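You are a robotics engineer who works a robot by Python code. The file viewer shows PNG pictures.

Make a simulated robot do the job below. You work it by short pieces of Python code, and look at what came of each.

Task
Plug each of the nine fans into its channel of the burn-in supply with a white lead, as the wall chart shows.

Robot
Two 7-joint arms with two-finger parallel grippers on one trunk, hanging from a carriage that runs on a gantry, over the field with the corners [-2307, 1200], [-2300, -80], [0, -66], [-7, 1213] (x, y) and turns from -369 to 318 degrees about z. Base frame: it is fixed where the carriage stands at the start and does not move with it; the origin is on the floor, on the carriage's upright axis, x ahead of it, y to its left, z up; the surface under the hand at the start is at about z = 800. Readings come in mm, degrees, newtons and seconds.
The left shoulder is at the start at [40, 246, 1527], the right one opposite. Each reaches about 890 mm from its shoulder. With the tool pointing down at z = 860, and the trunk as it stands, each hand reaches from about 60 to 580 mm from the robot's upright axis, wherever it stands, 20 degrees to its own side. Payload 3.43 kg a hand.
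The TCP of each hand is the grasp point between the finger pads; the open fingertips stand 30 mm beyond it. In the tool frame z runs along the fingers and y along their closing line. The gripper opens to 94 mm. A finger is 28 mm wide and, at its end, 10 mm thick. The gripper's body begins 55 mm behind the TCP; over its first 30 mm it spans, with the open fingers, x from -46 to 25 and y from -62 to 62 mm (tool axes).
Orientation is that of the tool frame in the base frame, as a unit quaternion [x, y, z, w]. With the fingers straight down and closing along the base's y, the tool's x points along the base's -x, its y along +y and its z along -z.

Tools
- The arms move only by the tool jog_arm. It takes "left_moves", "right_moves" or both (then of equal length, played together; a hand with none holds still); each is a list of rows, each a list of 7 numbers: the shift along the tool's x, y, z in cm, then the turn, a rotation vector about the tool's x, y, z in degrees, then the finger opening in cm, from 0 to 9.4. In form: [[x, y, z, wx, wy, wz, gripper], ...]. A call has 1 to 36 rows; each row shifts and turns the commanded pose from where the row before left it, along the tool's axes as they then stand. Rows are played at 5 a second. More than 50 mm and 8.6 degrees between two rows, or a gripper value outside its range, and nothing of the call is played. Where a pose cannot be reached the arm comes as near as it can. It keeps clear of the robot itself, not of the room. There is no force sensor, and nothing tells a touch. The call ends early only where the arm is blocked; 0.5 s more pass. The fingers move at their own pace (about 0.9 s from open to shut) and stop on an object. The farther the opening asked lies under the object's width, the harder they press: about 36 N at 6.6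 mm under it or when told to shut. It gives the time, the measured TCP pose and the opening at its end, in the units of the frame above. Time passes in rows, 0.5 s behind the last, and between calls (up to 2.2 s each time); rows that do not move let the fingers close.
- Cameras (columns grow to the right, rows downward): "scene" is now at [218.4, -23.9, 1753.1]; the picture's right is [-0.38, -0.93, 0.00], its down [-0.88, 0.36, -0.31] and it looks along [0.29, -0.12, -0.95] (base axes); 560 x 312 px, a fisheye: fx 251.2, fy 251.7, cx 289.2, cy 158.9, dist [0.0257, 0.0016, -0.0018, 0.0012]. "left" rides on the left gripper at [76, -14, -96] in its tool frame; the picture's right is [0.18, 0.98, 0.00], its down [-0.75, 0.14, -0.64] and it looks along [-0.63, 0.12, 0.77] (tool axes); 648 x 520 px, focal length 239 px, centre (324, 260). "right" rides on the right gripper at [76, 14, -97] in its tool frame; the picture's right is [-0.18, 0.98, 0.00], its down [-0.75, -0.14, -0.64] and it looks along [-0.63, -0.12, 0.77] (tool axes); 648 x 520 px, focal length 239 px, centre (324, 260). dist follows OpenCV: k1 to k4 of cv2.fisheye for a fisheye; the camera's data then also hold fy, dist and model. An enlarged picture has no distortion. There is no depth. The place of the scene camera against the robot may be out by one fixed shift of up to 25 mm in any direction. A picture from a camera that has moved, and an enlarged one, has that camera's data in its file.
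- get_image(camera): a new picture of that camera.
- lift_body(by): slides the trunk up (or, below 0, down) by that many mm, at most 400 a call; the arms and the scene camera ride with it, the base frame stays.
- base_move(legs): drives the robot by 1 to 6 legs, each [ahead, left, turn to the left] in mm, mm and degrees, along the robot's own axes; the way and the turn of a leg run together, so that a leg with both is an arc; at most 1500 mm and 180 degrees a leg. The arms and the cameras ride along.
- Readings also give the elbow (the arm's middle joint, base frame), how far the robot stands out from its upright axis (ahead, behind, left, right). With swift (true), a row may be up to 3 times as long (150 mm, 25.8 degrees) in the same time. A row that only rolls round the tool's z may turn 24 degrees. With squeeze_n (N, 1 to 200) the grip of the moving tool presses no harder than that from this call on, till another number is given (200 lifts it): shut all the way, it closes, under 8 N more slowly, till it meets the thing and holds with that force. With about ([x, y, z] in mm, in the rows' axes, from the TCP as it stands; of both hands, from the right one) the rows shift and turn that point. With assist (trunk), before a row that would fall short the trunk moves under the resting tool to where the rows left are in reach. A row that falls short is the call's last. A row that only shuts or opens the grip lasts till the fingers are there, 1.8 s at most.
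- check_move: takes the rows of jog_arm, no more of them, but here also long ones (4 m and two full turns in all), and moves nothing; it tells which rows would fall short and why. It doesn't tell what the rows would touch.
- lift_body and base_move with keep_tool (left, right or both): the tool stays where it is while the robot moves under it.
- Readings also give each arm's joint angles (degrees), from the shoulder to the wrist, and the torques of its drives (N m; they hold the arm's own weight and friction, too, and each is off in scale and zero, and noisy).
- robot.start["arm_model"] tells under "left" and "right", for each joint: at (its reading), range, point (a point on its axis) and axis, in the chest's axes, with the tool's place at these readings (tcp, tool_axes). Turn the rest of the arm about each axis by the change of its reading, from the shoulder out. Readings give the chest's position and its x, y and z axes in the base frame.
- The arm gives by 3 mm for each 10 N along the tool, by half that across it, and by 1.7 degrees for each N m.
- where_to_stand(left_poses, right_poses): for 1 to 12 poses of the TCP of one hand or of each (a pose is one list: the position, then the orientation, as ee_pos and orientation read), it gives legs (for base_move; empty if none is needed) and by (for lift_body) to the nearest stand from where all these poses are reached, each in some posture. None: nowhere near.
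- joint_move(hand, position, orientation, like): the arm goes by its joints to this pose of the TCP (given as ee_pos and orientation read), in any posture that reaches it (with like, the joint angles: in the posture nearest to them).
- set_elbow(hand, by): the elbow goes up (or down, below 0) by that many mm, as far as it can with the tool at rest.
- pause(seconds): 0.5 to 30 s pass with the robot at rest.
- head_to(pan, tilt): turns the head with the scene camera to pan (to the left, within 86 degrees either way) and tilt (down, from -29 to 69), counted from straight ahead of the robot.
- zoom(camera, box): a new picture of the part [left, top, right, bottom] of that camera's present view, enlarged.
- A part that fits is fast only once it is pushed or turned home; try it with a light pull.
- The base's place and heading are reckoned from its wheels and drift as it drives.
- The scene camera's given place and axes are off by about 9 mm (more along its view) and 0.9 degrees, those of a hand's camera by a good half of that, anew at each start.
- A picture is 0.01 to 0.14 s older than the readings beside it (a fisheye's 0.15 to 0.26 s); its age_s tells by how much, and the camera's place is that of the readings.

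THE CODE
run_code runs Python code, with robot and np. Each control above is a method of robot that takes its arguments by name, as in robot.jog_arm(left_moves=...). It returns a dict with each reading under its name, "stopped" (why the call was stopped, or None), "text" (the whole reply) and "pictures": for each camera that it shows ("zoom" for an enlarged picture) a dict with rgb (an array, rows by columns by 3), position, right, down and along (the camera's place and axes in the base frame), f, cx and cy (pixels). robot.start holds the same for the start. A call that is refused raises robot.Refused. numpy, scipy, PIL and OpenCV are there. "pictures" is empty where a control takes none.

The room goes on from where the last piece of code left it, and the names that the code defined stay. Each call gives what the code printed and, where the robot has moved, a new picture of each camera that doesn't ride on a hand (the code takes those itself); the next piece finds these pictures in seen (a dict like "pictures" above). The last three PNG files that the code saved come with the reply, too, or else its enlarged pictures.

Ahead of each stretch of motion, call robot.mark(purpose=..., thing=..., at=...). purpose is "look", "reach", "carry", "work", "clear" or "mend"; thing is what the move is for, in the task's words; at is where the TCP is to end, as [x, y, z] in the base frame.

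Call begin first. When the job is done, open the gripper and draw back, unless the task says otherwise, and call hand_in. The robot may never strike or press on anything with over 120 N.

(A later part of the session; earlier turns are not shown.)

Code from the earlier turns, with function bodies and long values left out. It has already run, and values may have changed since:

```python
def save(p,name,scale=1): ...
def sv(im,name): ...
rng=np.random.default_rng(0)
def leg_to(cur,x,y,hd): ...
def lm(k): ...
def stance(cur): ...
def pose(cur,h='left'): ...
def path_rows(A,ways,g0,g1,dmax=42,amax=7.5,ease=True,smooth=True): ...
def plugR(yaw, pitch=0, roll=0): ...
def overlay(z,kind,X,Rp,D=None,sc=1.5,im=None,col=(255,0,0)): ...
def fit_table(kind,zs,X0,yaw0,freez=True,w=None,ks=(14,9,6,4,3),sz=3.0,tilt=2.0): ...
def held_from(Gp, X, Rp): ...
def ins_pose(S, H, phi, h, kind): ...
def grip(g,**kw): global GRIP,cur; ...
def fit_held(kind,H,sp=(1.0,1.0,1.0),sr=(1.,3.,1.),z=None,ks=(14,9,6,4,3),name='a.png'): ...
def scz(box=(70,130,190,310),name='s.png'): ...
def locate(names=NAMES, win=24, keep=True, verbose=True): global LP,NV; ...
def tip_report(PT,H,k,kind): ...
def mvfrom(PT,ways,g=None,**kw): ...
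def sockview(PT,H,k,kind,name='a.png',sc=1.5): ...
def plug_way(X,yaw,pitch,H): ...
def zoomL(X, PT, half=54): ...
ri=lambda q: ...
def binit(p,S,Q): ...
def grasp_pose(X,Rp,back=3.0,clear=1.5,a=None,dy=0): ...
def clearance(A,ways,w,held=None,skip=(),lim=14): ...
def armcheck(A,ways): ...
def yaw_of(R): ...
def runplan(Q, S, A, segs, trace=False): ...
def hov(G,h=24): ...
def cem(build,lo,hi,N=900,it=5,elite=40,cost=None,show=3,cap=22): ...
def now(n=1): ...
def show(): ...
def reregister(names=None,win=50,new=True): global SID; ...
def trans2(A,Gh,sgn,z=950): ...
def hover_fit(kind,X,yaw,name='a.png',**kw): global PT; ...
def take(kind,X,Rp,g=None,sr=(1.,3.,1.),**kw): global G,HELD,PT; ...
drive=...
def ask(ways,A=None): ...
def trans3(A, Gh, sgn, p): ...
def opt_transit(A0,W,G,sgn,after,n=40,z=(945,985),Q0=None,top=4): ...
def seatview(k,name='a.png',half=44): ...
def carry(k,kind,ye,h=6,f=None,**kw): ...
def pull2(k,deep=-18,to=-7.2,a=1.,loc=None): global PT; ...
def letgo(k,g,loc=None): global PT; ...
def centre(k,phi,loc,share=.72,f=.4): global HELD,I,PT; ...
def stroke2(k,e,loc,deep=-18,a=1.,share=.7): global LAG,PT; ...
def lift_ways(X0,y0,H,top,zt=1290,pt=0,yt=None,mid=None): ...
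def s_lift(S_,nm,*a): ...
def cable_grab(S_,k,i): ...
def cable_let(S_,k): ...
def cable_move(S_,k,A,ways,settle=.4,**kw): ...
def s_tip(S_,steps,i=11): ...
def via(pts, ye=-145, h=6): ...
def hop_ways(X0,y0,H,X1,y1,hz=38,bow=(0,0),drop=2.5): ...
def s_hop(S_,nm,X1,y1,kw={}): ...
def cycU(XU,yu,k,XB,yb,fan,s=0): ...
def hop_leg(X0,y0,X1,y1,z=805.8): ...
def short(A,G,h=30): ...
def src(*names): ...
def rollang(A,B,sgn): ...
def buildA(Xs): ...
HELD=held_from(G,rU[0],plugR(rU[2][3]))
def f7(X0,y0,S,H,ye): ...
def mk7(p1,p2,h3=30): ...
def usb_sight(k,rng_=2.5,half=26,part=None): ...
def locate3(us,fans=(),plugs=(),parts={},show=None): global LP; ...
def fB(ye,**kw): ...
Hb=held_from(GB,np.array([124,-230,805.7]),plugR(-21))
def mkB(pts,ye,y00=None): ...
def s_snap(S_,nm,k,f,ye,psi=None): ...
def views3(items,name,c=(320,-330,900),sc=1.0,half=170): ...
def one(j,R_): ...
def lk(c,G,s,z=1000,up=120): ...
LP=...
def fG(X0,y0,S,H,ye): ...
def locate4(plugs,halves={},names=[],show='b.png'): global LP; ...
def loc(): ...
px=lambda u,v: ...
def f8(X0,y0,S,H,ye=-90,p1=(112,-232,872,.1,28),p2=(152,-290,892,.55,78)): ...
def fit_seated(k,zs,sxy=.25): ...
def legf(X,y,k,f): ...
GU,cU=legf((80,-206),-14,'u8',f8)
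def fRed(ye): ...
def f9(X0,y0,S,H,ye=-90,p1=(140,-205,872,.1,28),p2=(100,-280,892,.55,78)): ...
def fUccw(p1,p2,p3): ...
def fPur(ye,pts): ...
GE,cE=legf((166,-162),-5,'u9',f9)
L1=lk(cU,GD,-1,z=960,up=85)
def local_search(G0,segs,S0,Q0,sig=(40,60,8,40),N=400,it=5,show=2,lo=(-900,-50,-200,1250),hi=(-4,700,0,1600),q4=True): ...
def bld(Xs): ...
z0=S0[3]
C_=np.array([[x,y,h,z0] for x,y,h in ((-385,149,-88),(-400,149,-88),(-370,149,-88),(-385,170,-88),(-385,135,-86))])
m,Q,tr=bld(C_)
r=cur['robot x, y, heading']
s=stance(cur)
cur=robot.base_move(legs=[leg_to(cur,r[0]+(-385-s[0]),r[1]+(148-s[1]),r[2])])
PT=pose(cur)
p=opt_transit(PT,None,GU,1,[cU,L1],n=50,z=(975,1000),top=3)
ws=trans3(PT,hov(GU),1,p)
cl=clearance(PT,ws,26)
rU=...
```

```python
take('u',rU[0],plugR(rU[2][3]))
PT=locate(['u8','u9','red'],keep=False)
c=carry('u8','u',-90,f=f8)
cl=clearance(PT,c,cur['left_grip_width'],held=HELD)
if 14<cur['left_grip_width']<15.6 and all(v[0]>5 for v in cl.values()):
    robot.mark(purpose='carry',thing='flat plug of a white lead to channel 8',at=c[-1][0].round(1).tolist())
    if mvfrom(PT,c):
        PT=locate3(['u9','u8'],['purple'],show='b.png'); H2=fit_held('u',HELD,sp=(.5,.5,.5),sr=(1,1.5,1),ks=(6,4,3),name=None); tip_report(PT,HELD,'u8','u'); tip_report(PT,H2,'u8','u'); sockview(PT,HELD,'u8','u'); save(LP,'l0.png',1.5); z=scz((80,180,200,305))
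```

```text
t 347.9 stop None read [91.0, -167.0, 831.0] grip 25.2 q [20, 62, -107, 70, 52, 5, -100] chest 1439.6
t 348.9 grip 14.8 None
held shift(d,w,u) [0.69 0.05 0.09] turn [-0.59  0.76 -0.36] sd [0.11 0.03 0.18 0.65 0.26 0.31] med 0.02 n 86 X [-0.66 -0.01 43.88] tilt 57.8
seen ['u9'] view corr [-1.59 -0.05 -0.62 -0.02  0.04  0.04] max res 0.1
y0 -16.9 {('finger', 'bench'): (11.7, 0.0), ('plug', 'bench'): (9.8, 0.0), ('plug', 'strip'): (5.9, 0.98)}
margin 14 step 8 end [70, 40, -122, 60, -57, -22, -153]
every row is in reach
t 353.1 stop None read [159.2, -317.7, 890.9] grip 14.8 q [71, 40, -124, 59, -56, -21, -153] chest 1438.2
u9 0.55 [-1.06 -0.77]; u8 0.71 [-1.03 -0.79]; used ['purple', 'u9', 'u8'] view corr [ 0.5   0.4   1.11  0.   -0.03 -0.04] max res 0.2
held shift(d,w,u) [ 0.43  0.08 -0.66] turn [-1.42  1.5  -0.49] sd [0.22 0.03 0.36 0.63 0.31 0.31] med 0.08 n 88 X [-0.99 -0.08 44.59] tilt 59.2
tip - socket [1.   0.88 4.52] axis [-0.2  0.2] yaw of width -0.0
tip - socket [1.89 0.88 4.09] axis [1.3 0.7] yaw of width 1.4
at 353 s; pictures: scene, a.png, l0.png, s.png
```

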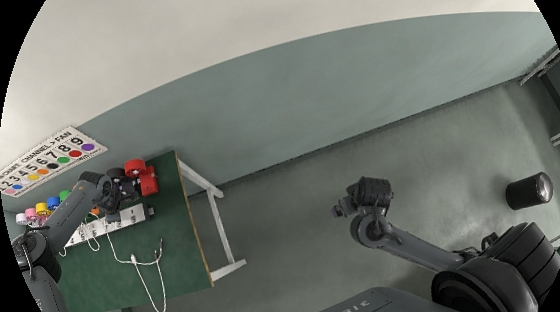

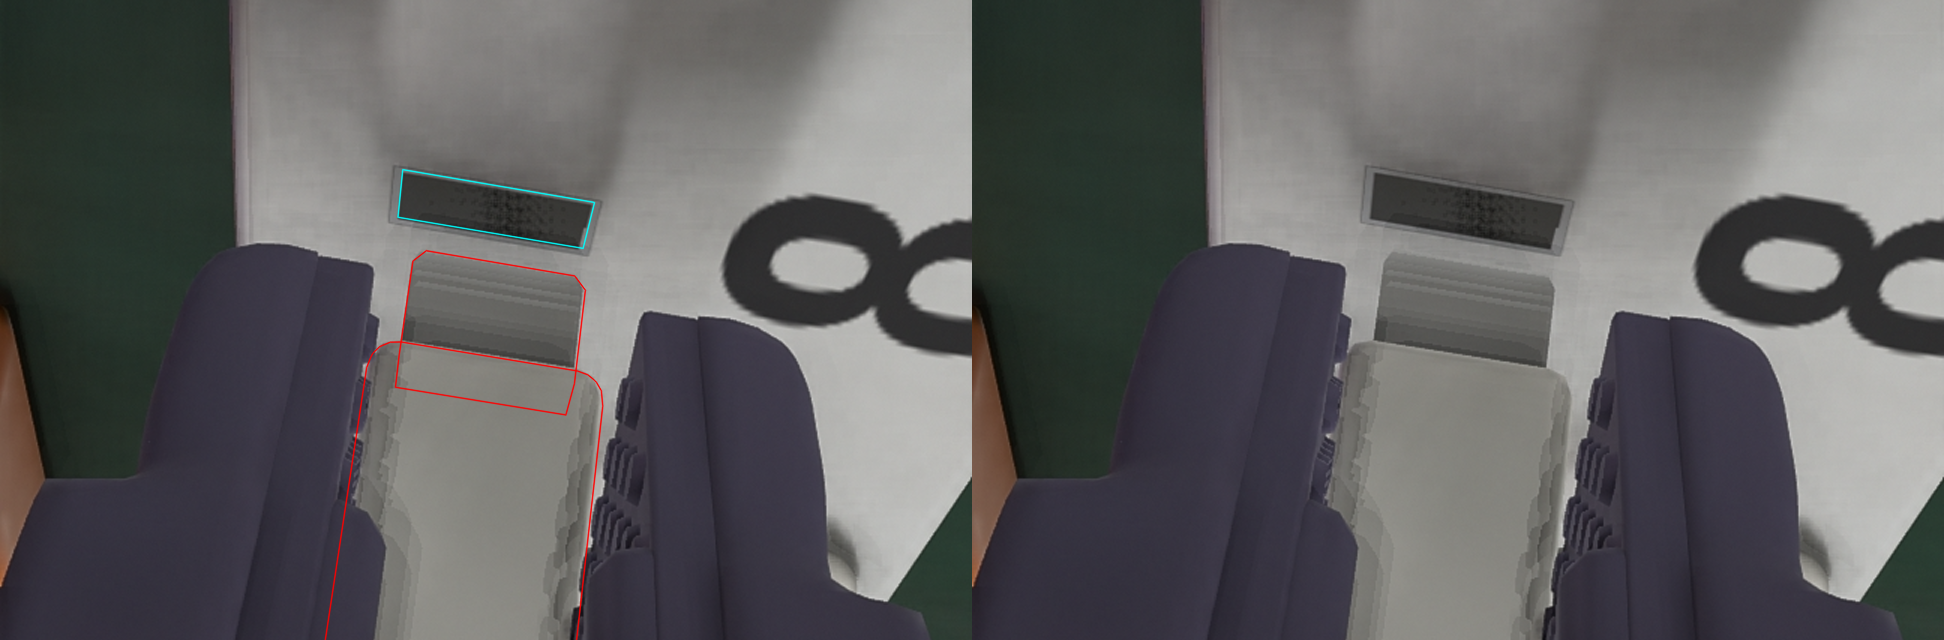

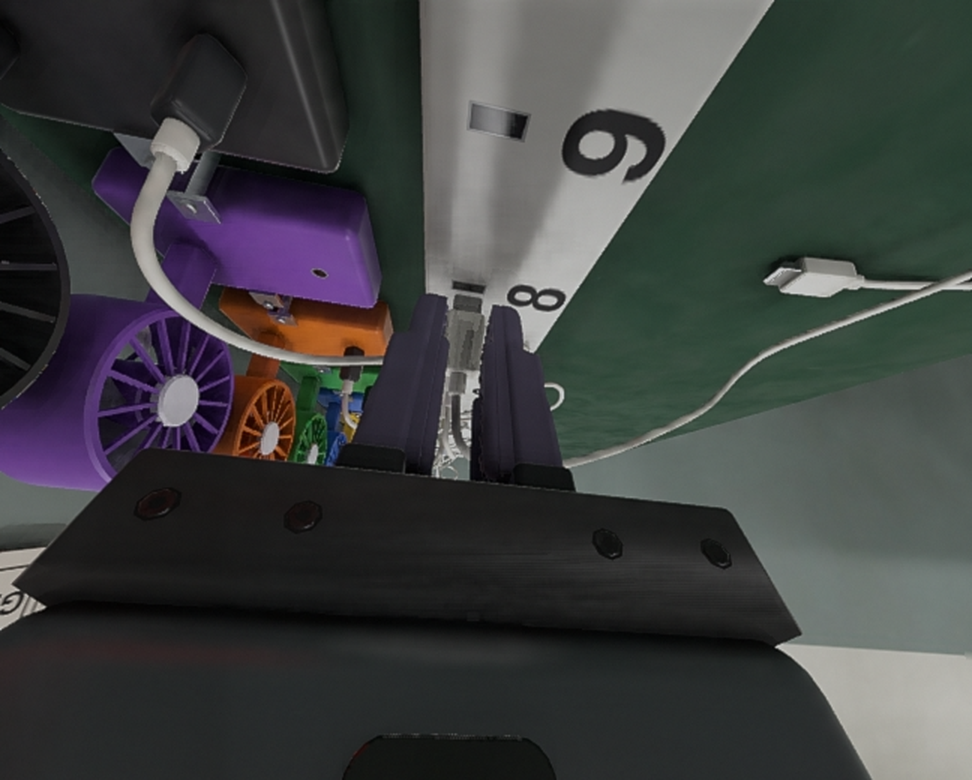

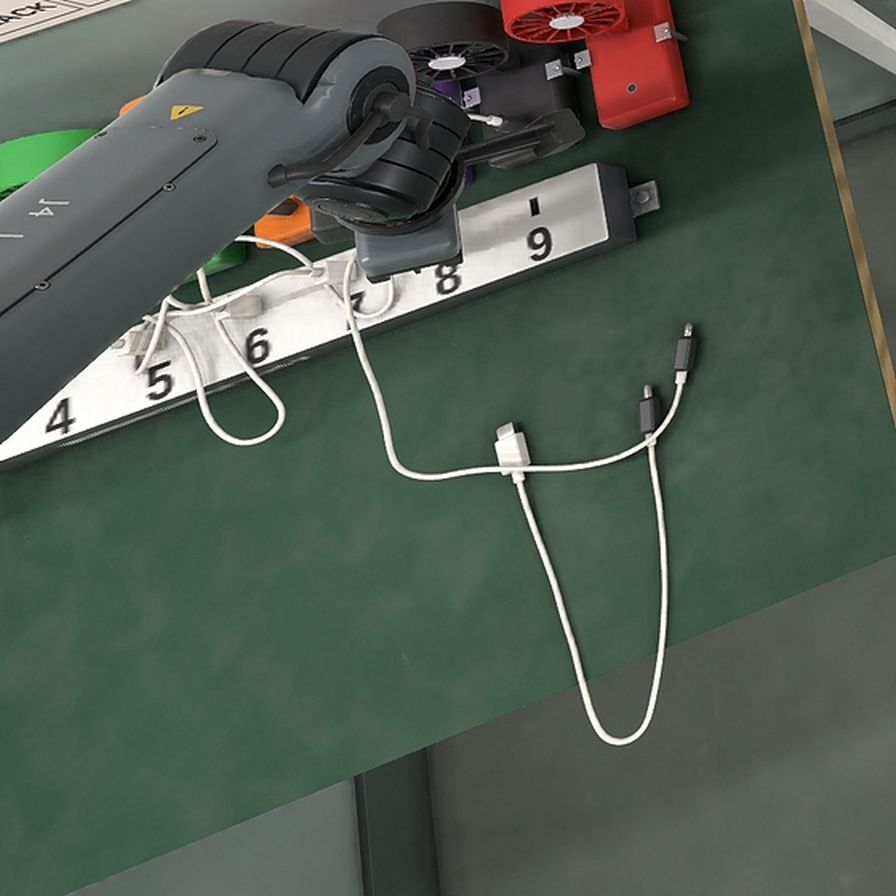

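```python
loc=lambda:locate3(['u9'],['purple'])
e=centre('u8',0,loc,share=.72)
```

```text
tip - socket [1.35 0.88 4.35] axis [0.4 0.4] yaw of width 0.5
t 353.9 stop None read [157.1, -317.3, 887.5] grip 14.8 q [70, 40, -124, 60, -55, -21, -153] chest 1438.2
u9 0.59 [-0.89  0.41]; used ['purple', 'u9'] view corr [-0.55  0.2   0.76  0.02 -0.03  0.01] max res 0.1
tip - socket [-0.13  0.06  1.18] axis [ 0.2 -0.1] yaw of width 0.1
at 354 s; pictures: scene, a.png
```

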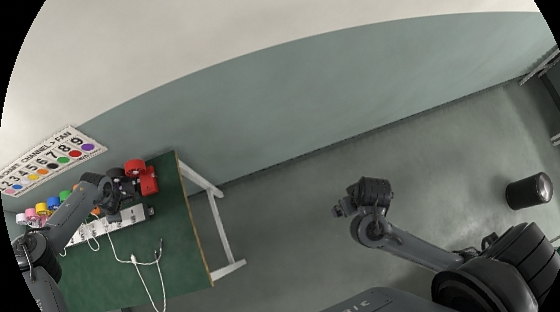

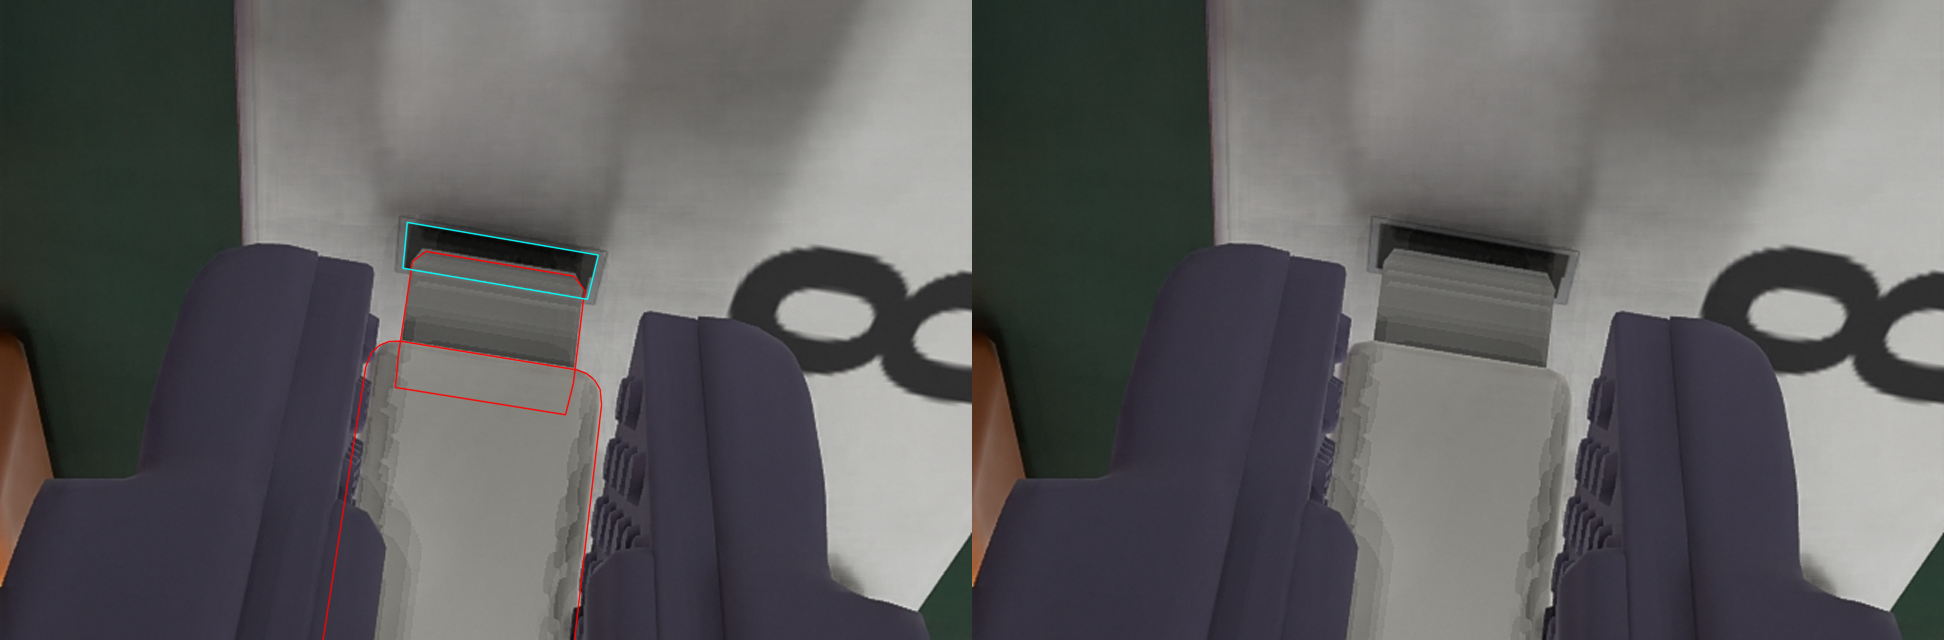

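```python
e=stroke2('u8',e,loc,a=1.0)
```

```text
t 355.2 stop None read [157.9, -318.0, 877.2] grip 14.8 q [68, 38, -124, 56, -55, -21, -153] chest 1439.0
[12.62, 0.21, 5.04, -1.29, 2.5, 1.41, -0.05]
u9 0.55 [-0.77  0.02]; used ['purple', 'u9'] view corr [-0.23 -0.25  1.37  0.04 -0.12  0.04] max res 0.2
tip - socket [ 0.43 -0.31 -9.26] axis [1.  0.4] yaw of width 0.5
at 355 s; pictures: scene, a.png
```

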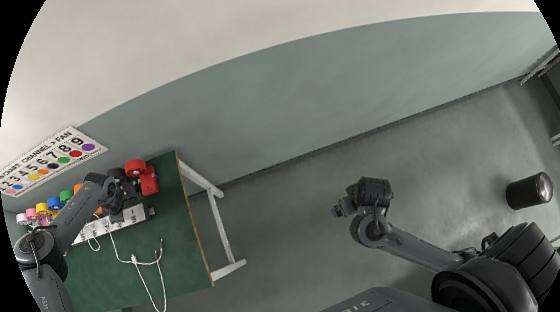

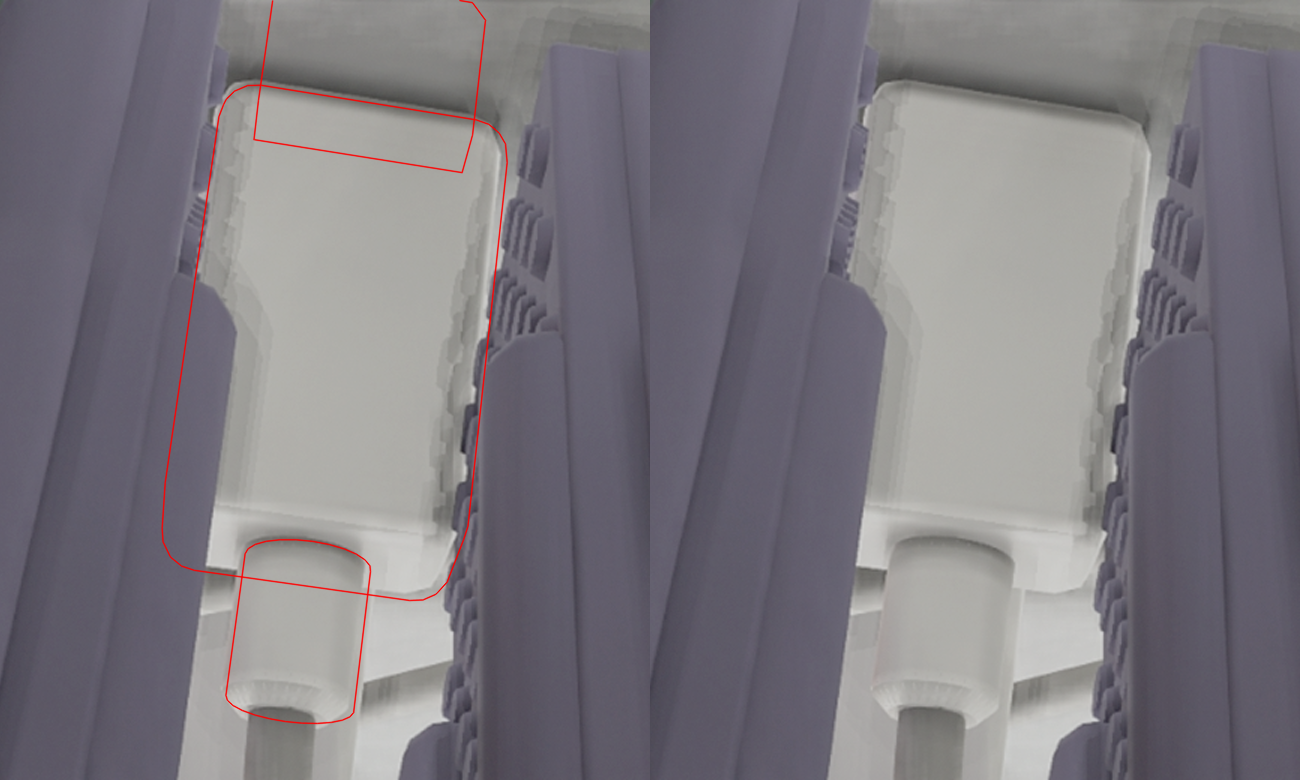

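```python
e=pull2('u8',a=1.0,to=-8.0,loc=loc)
if e[2]<-8.85:
    letgo('u8',2.4,loc=loc); z=scz((80,180,200,305))
else: seatview('u8')
```

```text
t 355.9 stop None read [157.6, -317.9, 878.1] grip 14.8 torq [21.35, 2.21, 7.11, -1.63, -1.1, 0.06, -0.2]
rose 0.9
u9 0.6 [-1.49  0.43]; used ['purple', 'u9'] view corr [-0.69  0.25  1.53  0.02 -0.05  0.01] max res 0.1
tip - socket [ 0.37 -0.18 -9.05] axis [0.1 0. ] yaw of width -0.0
t 356.8 grip 23.8 None
sprang 0.7
u9 0.47 [-1.25  0.09]; used ['purple', 'u9'] view corr [-0.32  0.73  0.37  0.07 -0.07  0.06] max res 0.2
at 357 s; pictures: scene, a.png, l0.png, s.png
```

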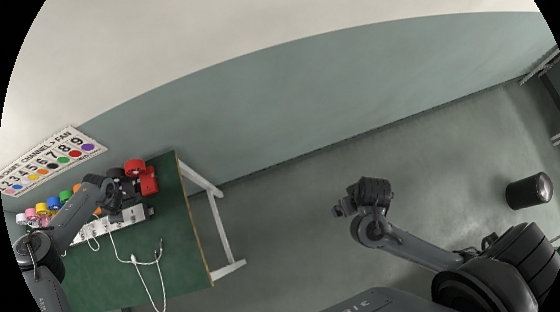

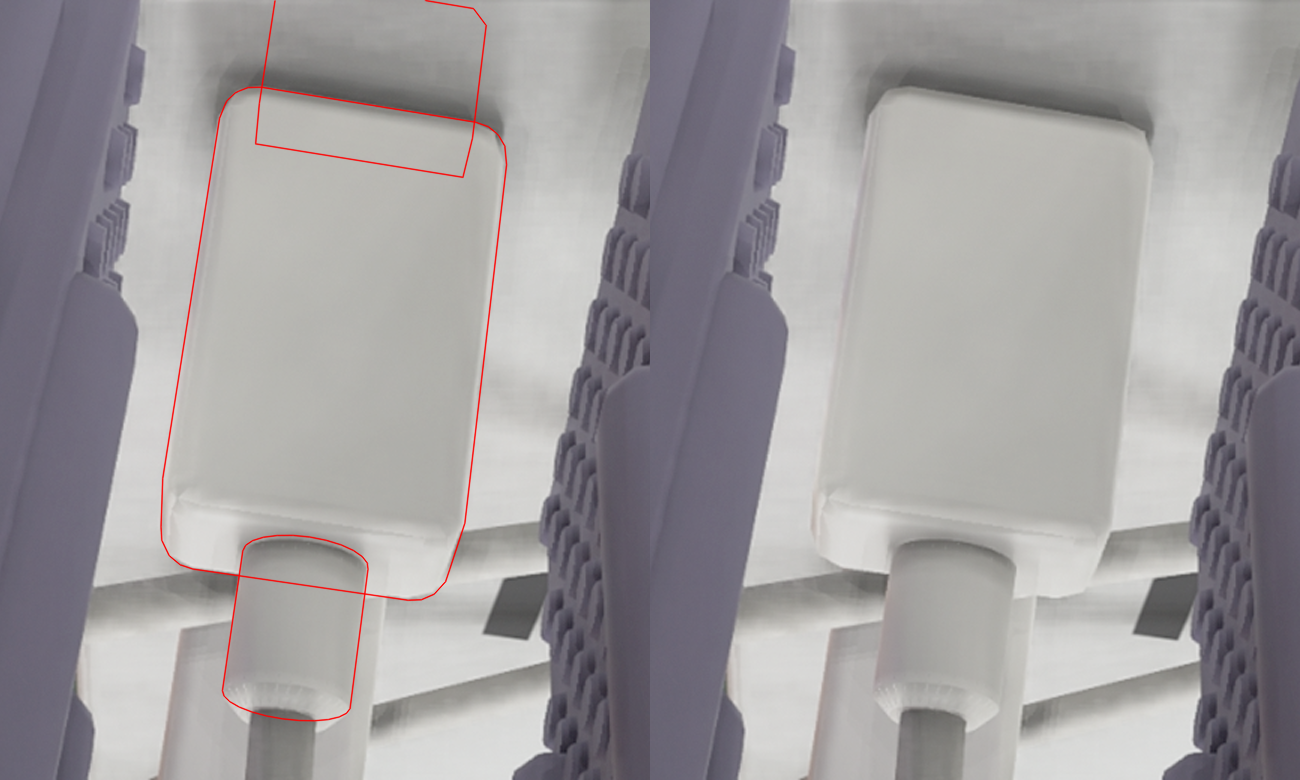

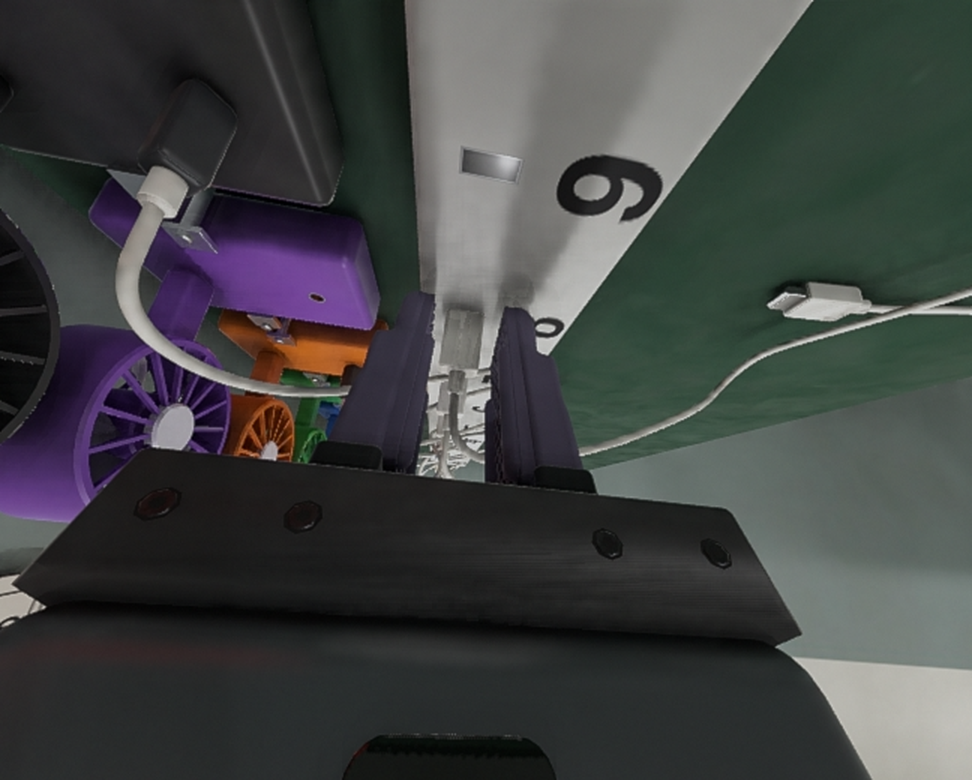

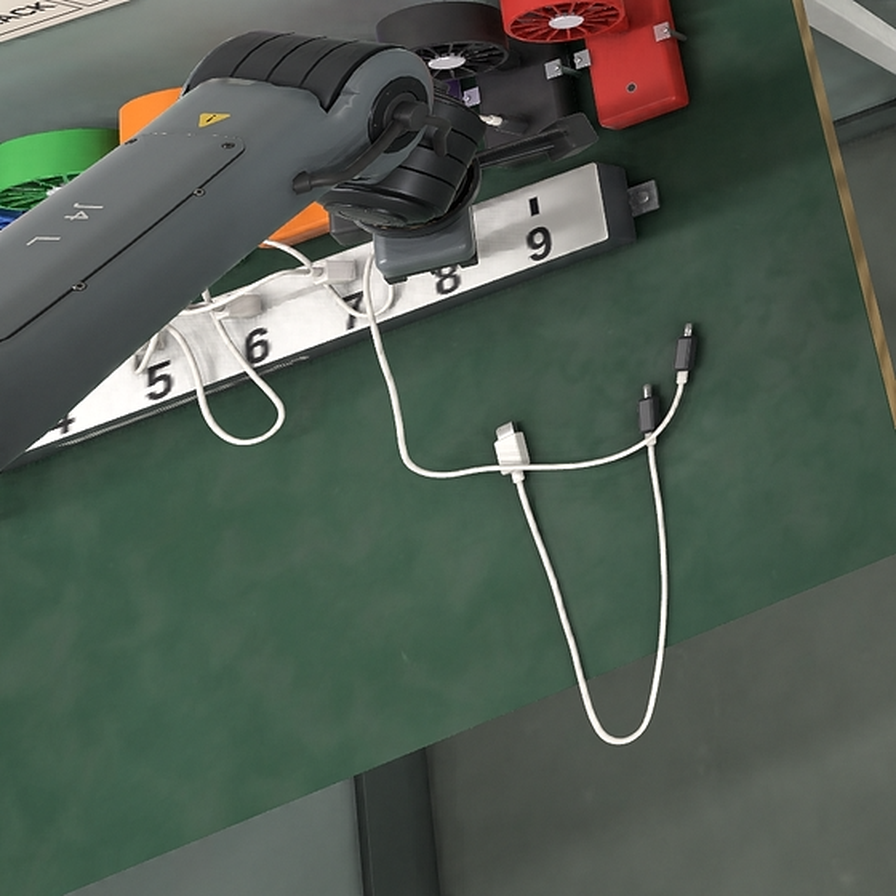

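```python
for ph in (0,10,15,20,25,30,40):
    A=ins_pose(lm('red'),Hb,ph,50,'b'); B=ins_pose(lm('red'),Hb,ph,-9.4,'b')
    print(ph,{k:v[0] for k,v in clearance(A,[B],20,lim=30).items()})
def fRed(ye):
    def f(X0,y0,S,H,ye_=None):
        X0=np.asarray(X0,float); E=np.r_[S[:2],S[2]+9.36]; Y=lambda t:y0+(ye-y0)*t
        return [plug_way(X0+[0,0,26],Y(.01),3,H),plug_way([30,-240,868],Y(.18),32,H),plug_way([14,-315,885],Y(.62),76,H),plug_way(E+[-6,12,36],Y(.96),90,H),plug_way(E+[0,0,6],ye,90,H)]
    return f
W0=(PT[0]-PT[1][:,2]*30+[0,0,8],PT[1]); W=(PT[0]-PT[1][:,2]*50+[0,0,45],PT[1])
for ye in (-105,-110,-115,-120):
    GD,cD=legf((47,-190),-22,'red',fRed(ye)); a1,b1=trans2(W,hov(GD),-1,z=960)
    Q,S=now(); m,Q,tr=runplan(Q,S,PT,[('p',[W0,W]+a1+b1+[GD]),('p',cD),('p',lk(cD,GE,-1,z=970,up=100)),('p',cE)],True)
    print(ye,clearance(GD,cD[:-1],11),[int(t[0][0]) for t in tr],[ri(t[1][0]) for t in tr])
```

```text
0 {('finger', 'head'): 15.0, ('body', 'head'): 0.8, ('finger', 'fan'): 2.7, ('finger', 'bench'): 28.7}
10 {('finger', 'head'): 17.5, ('body', 'head'): 6.9, ('finger', 'fan'): 2.7, ('finger', 'bench'): 28.7}
15 {('finger', 'head'): 18.6, ('body', 'head'): 10.6, ('finger', 'fan'): 2.7, ('finger', 'bench'): 28.7}
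20 {('finger', 'head'): 18.9, ('finger', 'fan'): 2.7, ('body', 'head'): 14.7, ('finger', 'bench'): 28.7}
25 {('finger', 'head'): 19.2, ('finger', 'fan'): 2.7, ('body', 'head'): 18.3, ('finger', 'bench'): 28.7}
30 {('finger', 'head'): 19.7, ('finger', 'fan'): 2.7, ('body', 'head'): 22.4, ('finger', 'bench'): 28.7}
40 {('finger', 'head'): 21.3, ('finger', 'fan'): 2.7, ('finger', 'bench'): 28.7}
-105 {('finger', 'bench'): (12.4, 0.0)} [15, -1, -1, -3] [[31, 59, -128, 71, 59, 1, -99], [74, 12, -148, 52, -50, -7, -140], [29, 57, -140, 58, 69, -15, -77], [78, 23, -148, 63, -51, -7, -128]]
-110 {('finger', 'bench'): (12.4, 0.0)} [15, -1, -1, -3] [[31, 59, -128, 71, 59, 1, -99], [75, 14, -148, 56, -47, -11, -143], [29, 57, -140, 58, 69, -14, -77], [78, 23, -148, 63, -51, -7, -128]]
-115 {('finger', 'bench'): (12.5, 0.0)} [15, -1, -1, -3] [[31, 59, -128, 71, 59, 1, -99], [76, 16, -148, 60, -45, -15, -146], [29, 57, -140, 58, 69, -14, -77], [78, 23, -148, 63, -51, -7, -128]]
-120 {('finger', 'bench'): (12.4, 0.0)} [15, -1, -1, -3] [[31, 59, -128, 71, 59, 1, -99], [77, 18, -148, 64, -42, -18, -151], [29, 57, -139, 58, 69, -14, -77], [78, 23, -148, 63, -51, -7, -128]]
at 357 s; pictures: none, as the robot has not moved
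```

```python
GD,cD=legf((47,-190),-22,'red',fRed(-113)); a1,b1=trans2(W,hov(GD),-1,z=960); L2=lk(cD,GE,-1,z=970,up=100)
print(ask([W0,W]+a1+b1+[GD]+cD)[:600])
def bld(Xs):
    Q,S=now(len(Xs)); S1=S.copy(); S1[:,3]=Xs[:,0]
    m,Q,tr=runplan(Q,S,PT,[('p',[W0,W]+a1),('b',S1),('e',Xs[:,1]),('p',b1+[GD]),('p',cD),('p',L2),('p',cE)],True)
    return np.minimum.reduce([m,Q[:,3]-26,tr[4][1][:,3]-26]),Q,tr
z0=stance(cur)[3]
x_,q_=cem(bld,[z0-.1,-200],[z0+.1,100],N=100,it=3,show=2); print([ri(q) for q in q_])
x_,q_=cem(bld,[1350,-200],[1580,100],N=200,it=4,show=2); print([ri(q) for q in q_])
def bld2(Xs):
    Q,S=now(len(Xs))
    m,Q,tr=runplan(Q,S,PT,[('p',[W0,W]+a1),('b',Xs[:,:4]),('e',Xs[:,4]),('p',b1+[GD]),('p',cD),('p',L2),('p',cE)],True)
    return np.minimum.reduce([m,Q[:,3]-26,tr[4][1][:,3]-26]),Q,tr
x_,q_=cem(bld2,[-600,-45,-140,1350,-200],[-100,400,-60,1580,100],N=300,it=4,show=3); print([ri(q) for q in q_])
```

```text
every row is in reach
[1438, -12] [18, 22, 99, 31, 5, 5, 4] end [75, 27, -142, 62, -55, -12, -134]
[1438, -13] [18, 22, 99, 30, 0, 0, 13] end [73, 29, -133, 61, -58, -17, -138]
[[67, 83, -125, 109, 2, -26, -138], [67, 83, -125, 109, 2, -26, -138], [37, 84, -92, 109, -1, -26, -141], [14, 63, -99, 74, 47, 10, -109], [66, 26, -118, 56, -53, -31, -167], [23, 60, -127, 59, 65, -8, -82], [75, 27, -142, 62, -55, -12, -134]]
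[1424, -9] [18, 22, 99, 31, 5, 5, 8] end [76, 30, -137, 65, -58, -16, -136]
[1439, -12] [18, 22, 99, 30, 2, 2, 8] end [74, 28, -138, 61, -57, -14, -136]
[[67, 83, -125, 109, 2, -26, -138], [69, 85, -124, 111, -1, -26, -138], [38, 86, -91, 111, -3, -26, -140], [16, 66, -100, 78, 47, 9, -110], [67, 28, -116, 60, -56, -33, -167], [26, 63, -127, 65, 65, -7, -84], [76, 30, -137, 65, -58, -16, -136]]
[-397, 43, -62, 1350, -21] [18, 23, 99, 27, 4, 8, 3] end [89, 8, -144, 76, -61, -13, -134]
[-369, 121, -66, 1357, -42] [18, 23, 99, 32, 3, 3, 3] end [84, 1, -144, 58, -61, -4, -138]
[-394, 65, -66, 1361, -27] [18, 23, 99, 28, 2, 6, 7] end [86, 11, -140, 72, -63, -14, -137]
[[67, 83, -125, 109, 2, -26, -138], [80, 73, -116, 117, -22, -24, -141], [65, 74, -98, 117, -26, -24, -143], [40, 70, -106, 94, 19, 15, -126], [80, 9, -126, 72, -61, -30, -161], [54, 70, -129, 85, 38, 10, -106], [89, 8, -144, 76, -61, -13, -134]]
at 357 s; pictures: scene
```

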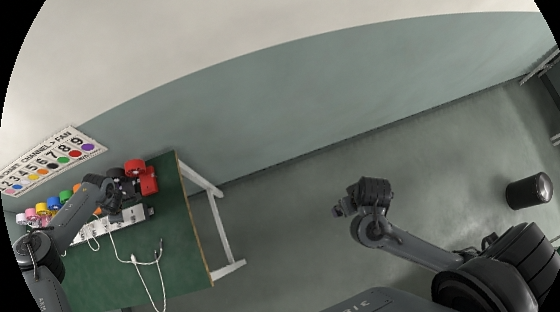

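```python
def fRedP(p):
    ye,x1,t1,pt1,x2,t2,pt2,z2=p
    def f(X0,y0,S,H,ye_=None):
        X0=np.asarray(X0,float); E=np.r_[S[:2],S[2]+9.36]; Y=lambda t:y0+(ye-y0)*t
        return [plug_way(X0+[0,0,26],Y(.01),3,H),plug_way([x1,-240,868],Y(t1),pt1,H),plug_way([x2,-315,z2],Y(t2),pt2,H),plug_way(E+[-4,12,34],Y(.96),90,H),plug_way(E+[0,0,6],ye,90,H)]
    return f
Qg,_=binit(GD,np.array([stance(cur)]*3),np.array([[31,59,-128,71,59,1,-99],[24,61,-116,72,54,5,-103],[16,63,-102,74,48,10,-108.]])); print(ri(Qg[0]),ri(Qg[1]),ri(Qg[2]))
out=[]
for i in range(150):
    p=(-110,rng.uniform(15,55),rng.uniform(0,.5),rng.uniform(15,50),rng.uniform(5,45),rng.uniform(.3,1),rng.uniform(50,90),rng.uniform(875,895))
    _,c_=legf((47,-190),-22,'red',fRedP(p)); m,Q=runplan(Qg,np.array([stance(cur)]*3),GD,[('p',c_)]); out.append((m,p,Q))
for j in range(3):
    for m,p,Q in sorted(out,key=lambda o:-o[0][j])[:2]: print(j,m.round(),np.round(p,2),ri(Q[j]))
```

```text
[31, 59, -128, 71, 59, 1, -99] [25, 61, -116, 72, 54, 5, -103] [16, 63, -102, 73, 48, 9, -108]
0 [ 4. 14.  5.] [-110.     49.81    0.04   45.23   37.64    0.95   73.62  893.62] [73, 17, -143, 56, -50, -15, -147]
0 [ 4. 15.  5.] [-110.     39.67    0.14   45.55   29.48    0.99   81.5   886.02] [74, 16, -143, 56, -50, -14, -147]
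1 [ 1. 16.  7.] [-110.     50.27    0.03   24.54   41.64    0.74   75.05  877.74] [70, 21, -131, 54, -53, -22, -156]
1 [ 1. 16.  7.] [-110.     38.47    0.05   23.81   39.98    0.83   65.6   882.82] [70, 21, -130, 54, -53, -22, -156]
2 [-1.  2. 15.] [-110.     21.39    0.47   16.56   44.13    0.54   69.98  889.46] [69, 21, -129, 54, -53, -23, -157]
2 [-1.  4. 14.] [-110.     20.9     0.43   18.29    9.47    0.38   50.51  884.94] [69, 22, -127, 54, -54, -24, -158]
at 357 s; pictures: none, as the robot has not moved
```

```python
pR=(-110,45,.04,24,40,.78,70,882); GD,cD=legf((47,-190),-22,'red',fRedP(pR))
p=opt_transit(PT,W,GD,-1,[cD],n=60,z=(950,985),top=3)
ws=trans3(W,hov(GD),-1,p); cl=clearance(PT,[W0,W]+ws,24); print([ri(w[0]) for w in ws],cl)
robot.mark(purpose='clear',thing='draw back from the plug in channel 8',at=W[0].round(1).tolist())
mvfrom(PT,[W0,W],dmax=26); LP=robot.get_image(camera='left')['pictures']['left']; save(LP,'l0.png',1.5)
```

```text
[  0.82   1.07  46.14   8.75 955.69 935.59] [7, 7] [[29, 60, -123, 71, 57, 3, -100], [73, 18, -140, 55, -51, -16, -149]]
[  0.46   1.2  -26.37   0.51 965.76 940.5 ] [16, 6] [[29, 60, -124, 71, 57, 2, -100], [73, 17, -141, 55, -50, -16, -149]]
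[  0.98   1.06 -46.45  -7.72 950.22 938.2 ] [6, 9] [[28, 60, -122, 71, 56, 3, -101], [72, 19, -137, 55, -51, -18, -151]]
[[153, -253, 956], [119, -198, 936], [70, -167, 892], [60, -157, 854]] {('finger', 'strip'): (13.6, 0.0), ('finger', 'u8'): (3.5, 0.0)}
t 358.2 stop None read [131.8, -316.5, 966.5] grip 23.8 q [80, 46, -122, 76, -67, -26, -146] chest 1438.3
at 358 s; pictures: scene, l0.png
```

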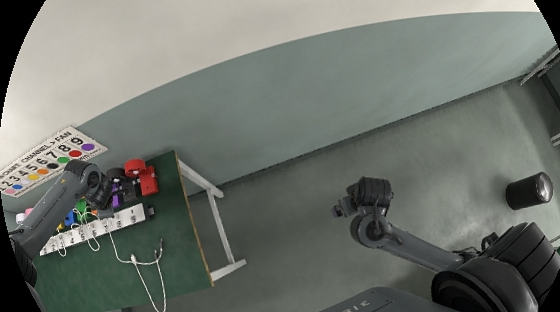

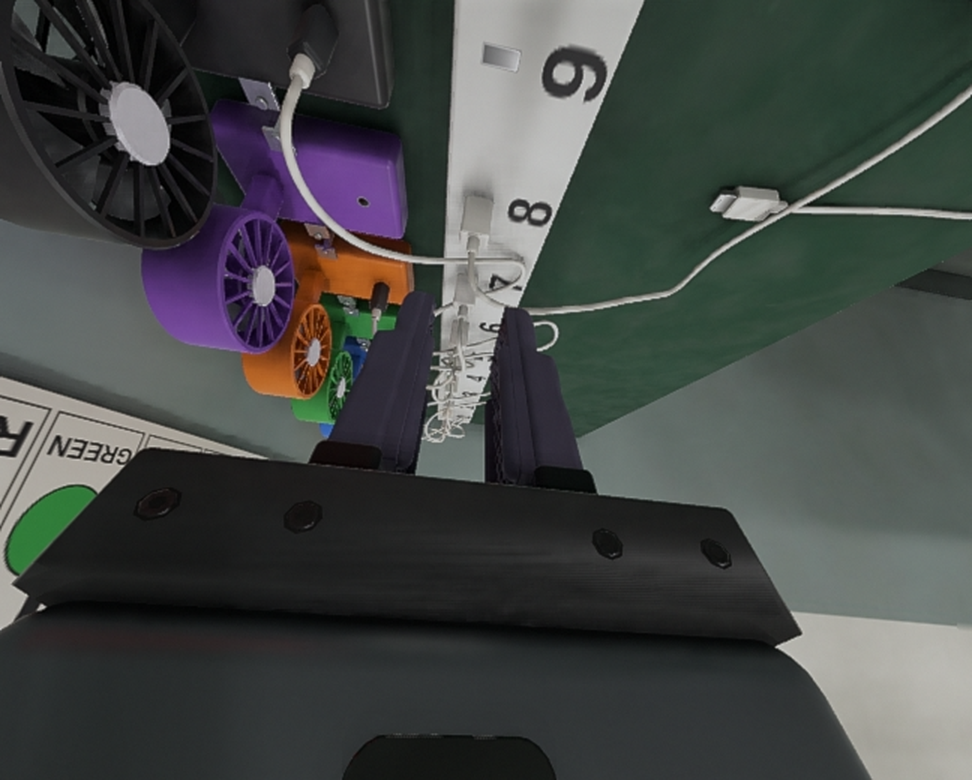

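```python
PT=pose(cur)
ws=trans3(PT,hov(GD),-1,(.46,1.1,-22,0,964,940)); cl=clearance(PT,ws,24); print(cl,armcheck(PT,ws))
robot.mark(purpose='reach',thing='round plug of the lead in channel 8',at=GD[0].round(1).tolist())
if not cl and mvfrom(PT,ws,g=2.2):
    rB=hover_fit('b',[47,-190,805.8],-22); z=scz((80,180,200,305))
```

```text
{} margin 16 step 5 end [33, 64, -126, 78, 56, 2, -103]
t 362.2 stop None read [60.7, -157.7, 850.9] grip 21.8 q [28, 65, -118, 78, 53, 4, -105] chest 1440.2
seen ['u9'] view corr [-0.54  1.51  0.91  0.06 -0.    0.04] max res 0.1
b plug [  39.31 -188.66  806.07   -7.15    0.01    0.05] table 800.0 med 0.28 n 95
at 362 s; pictures: scene, a.png, l0.png, s.png
```

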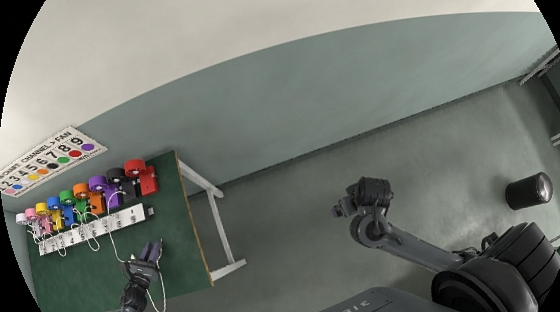

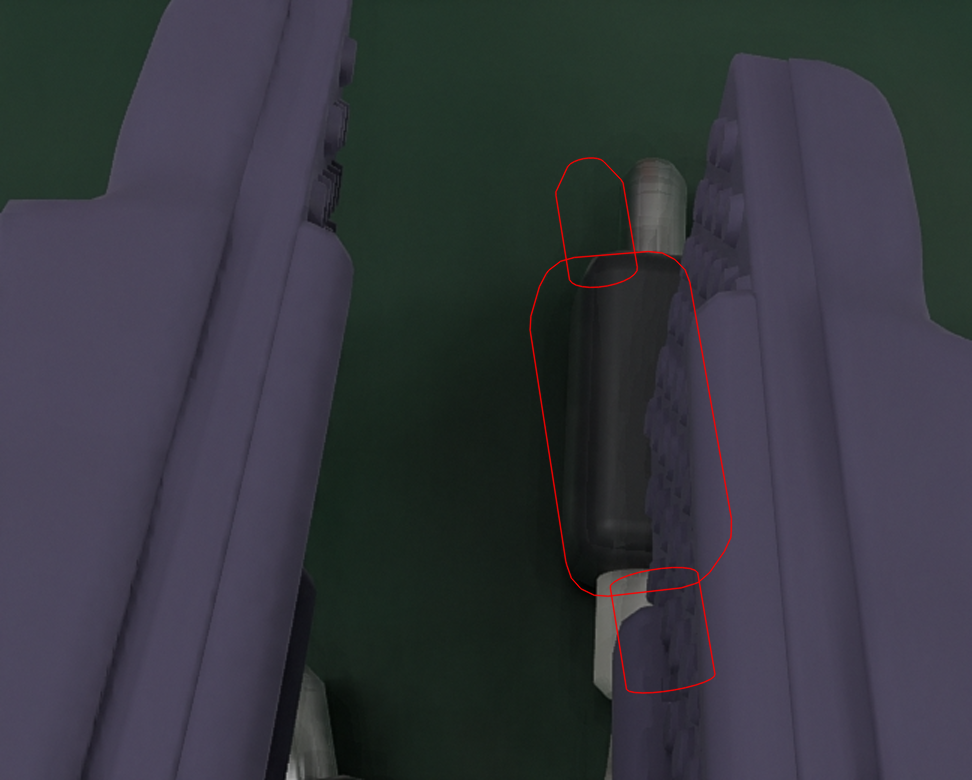

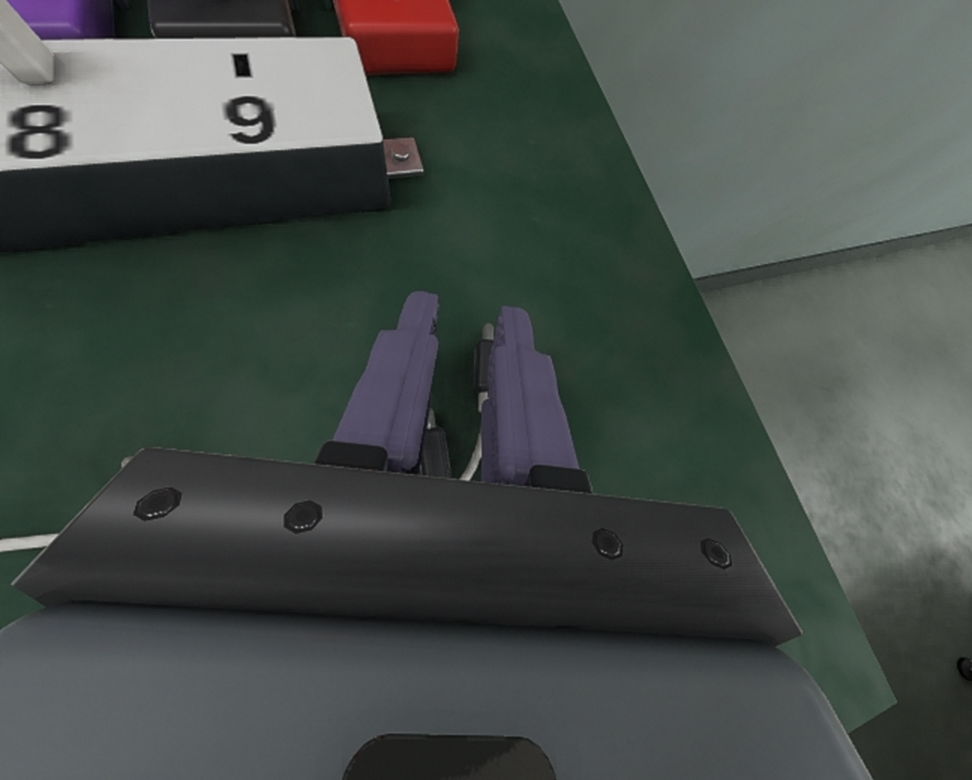

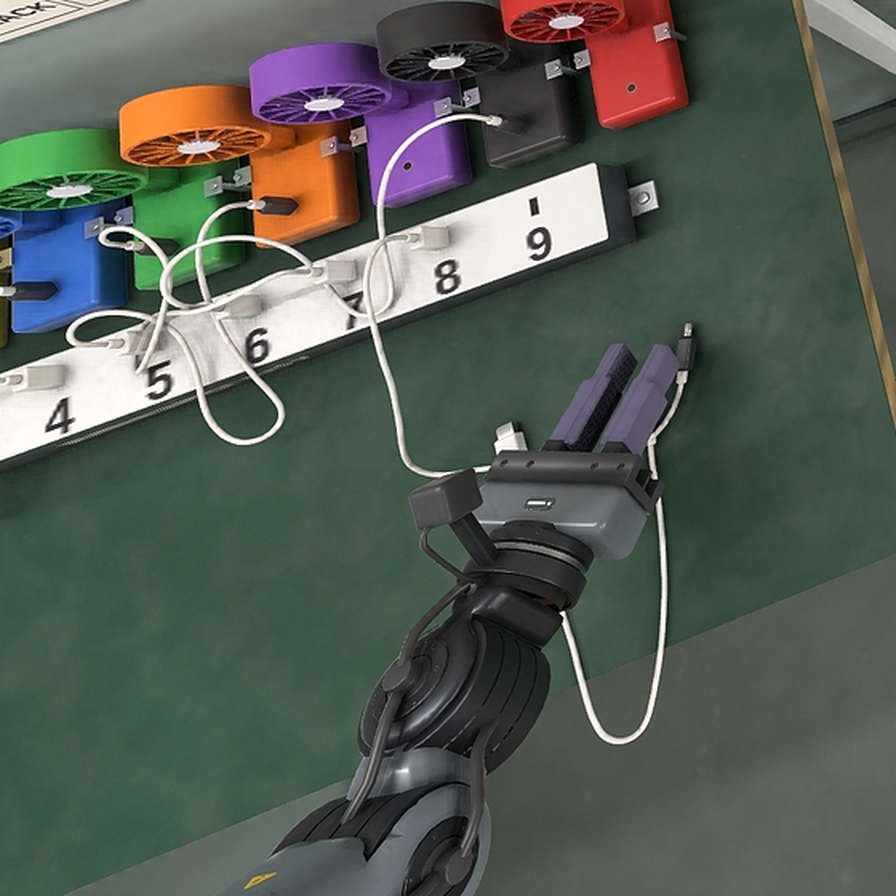

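```python
z=zoomL(np.array([40,-178,806.]),PT,54)
r=fit_table('b',[z],np.array([35.3,-187.3,806.]),-20,w=cur['left_grip_width'],sz=.3,ks=(9,6,4,3)); sv(overlay(z,'b',r[0],r[1]),'a.png'); rB=r
```

```text
b plug [  35.45 -188.02  805.93  -17.9    -0.18   -0.05] table 799.86 med 0.28 n 77
at 362 s; pictures: a.png
```

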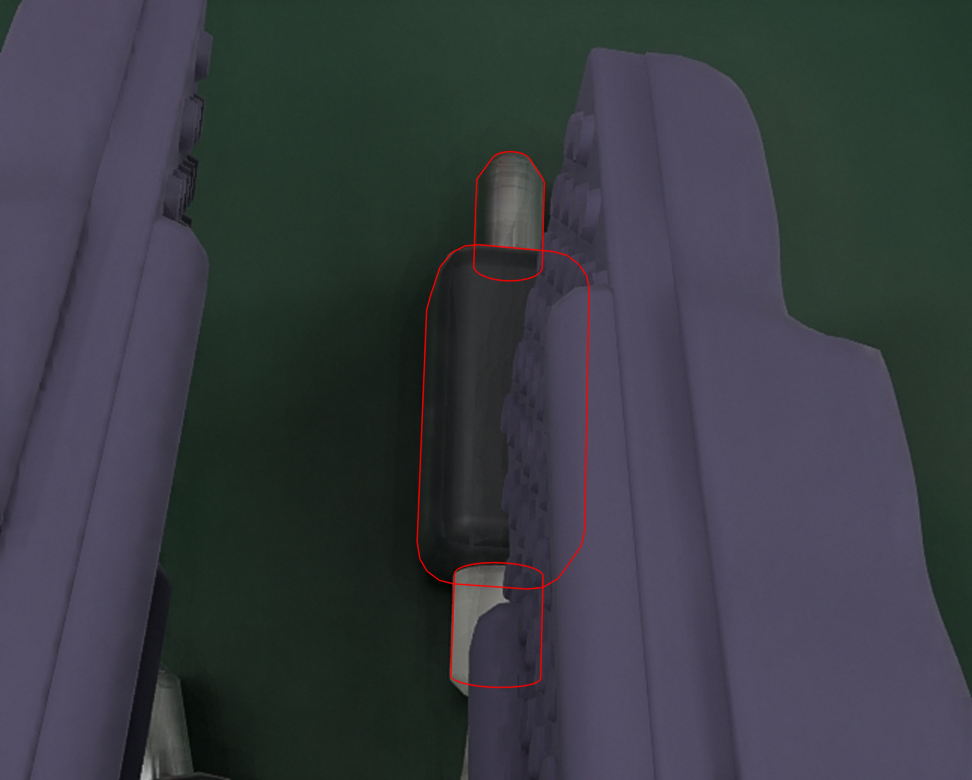

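```python
Rp=plugR(rB[2][3]); G=grasp_pose(rB[0],Rp,a=57)
if mvfrom(PT,[hov(G,15),G],dmax=10,ease=False):
    grip(0.); PT=G; HELD=fit_held('b',held_from(G,rB[0],Rp),sp=(1,1,.7),sr=(1.,3.,1.))
    PT=locate3(['u9'],[]); X0=PT[0]+PT[1]@HELD[0]; y0=yaw_of(PT[1]@HELD[1]); print(X0,y0)
    out=[]; Q,S=now()
    for i in range(200):
        p=(-110,rng.uniform(15,50),rng.uniform(0,.5),rng.uniform(15,50),rng.uniform(5,40),rng.uniform(.3,1),rng.uniform(50,90),rng.uniform(878,895))
        c_=fRedP(p)(X0,y0,lm('red'),HELD); m,Qe=runplan(Q,S,PT,[('p',c_+[(c_[-1][0]-[0,0,15],c_[-1][1])])]); out.append((m[0],p,Qe[0]))
    out.sort(key=lambda o:-o[0])
    for m,p,Qe in out[:4]: print(round(m),np.round(p,2),ri(Qe),clearance(PT,fRedP(p)(X0,y0,lm('red'),HELD),11,held=HELD,lim=18))
```

```text
t 363.3 stop None read [43.7, -153.7, 829.9] grip 21.8 q [24, 60, -116, 76, 56, -1, -104] chest 1440.1
t 364.1 grip 10.6 None
held shift(d,w,u) [-0.47  0.24  0.03] turn [-0.41  0.19 -0.14] sd [0.27 0.05 0.46 1.1  0.43 0.29] med 0.41 n 58 X [-0.77 -0.19 42.57] tilt 57.2
used [] view corr [0. 0. 0. 0. 0. 0.] max res 0.0
[  34.24 -187.7   807.5 ] -17.91519757499034
16 [-110.     17.55    0.34   39.33   33.05    0.81   75.21  878.53] [70, 21, -131, 55, -52, -22, -156] {('finger', 'bench'): (14.0, 0.0), ('plug', 'bench'): (13.0, 0.0), ('plug', 'fan'): (6.4, 0.98), ('finger', 'fan'): (17.6, 0.98)}
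16 [-110.     40.26    0.26   47.73   26.25    0.72   60.1   893.4 ] [70, 21, -131, 55, -52, -22, -156] {('finger', 'bench'): (14.0, 0.0), ('plug', 'bench'): (13.1, 0.0), ('plug', 'fan'): (6.4, 0.98), ('finger', 'fan'): (17.6, 0.98)}
16 [-110.     47.66    0.15   43.95   39.13    0.72   61.54  882.76] [70, 21, -131, 55, -52, -22, -156] {('finger', 'bench'): (14.0, 0.0), ('plug', 'bench'): (13.1, 0.0), ('plug', 'fan'): (6.4, 0.98), ('finger', 'fan'): (17.6, 0.98)}
16 [-110.     16.35    0.18   36.23    6.73    0.8    64.19  889.62] [70, 21, -131, 55, -52, -22, -156] {('finger', 'bench'): (14.0, 0.0), ('plug', 'bench'): (13.0, 0.0), ('plug', 'fan'): (6.4, 0.98), ('finger', 'fan'): (17.6, 0.98)}
at 364 s; pictures: scene, a.png
```

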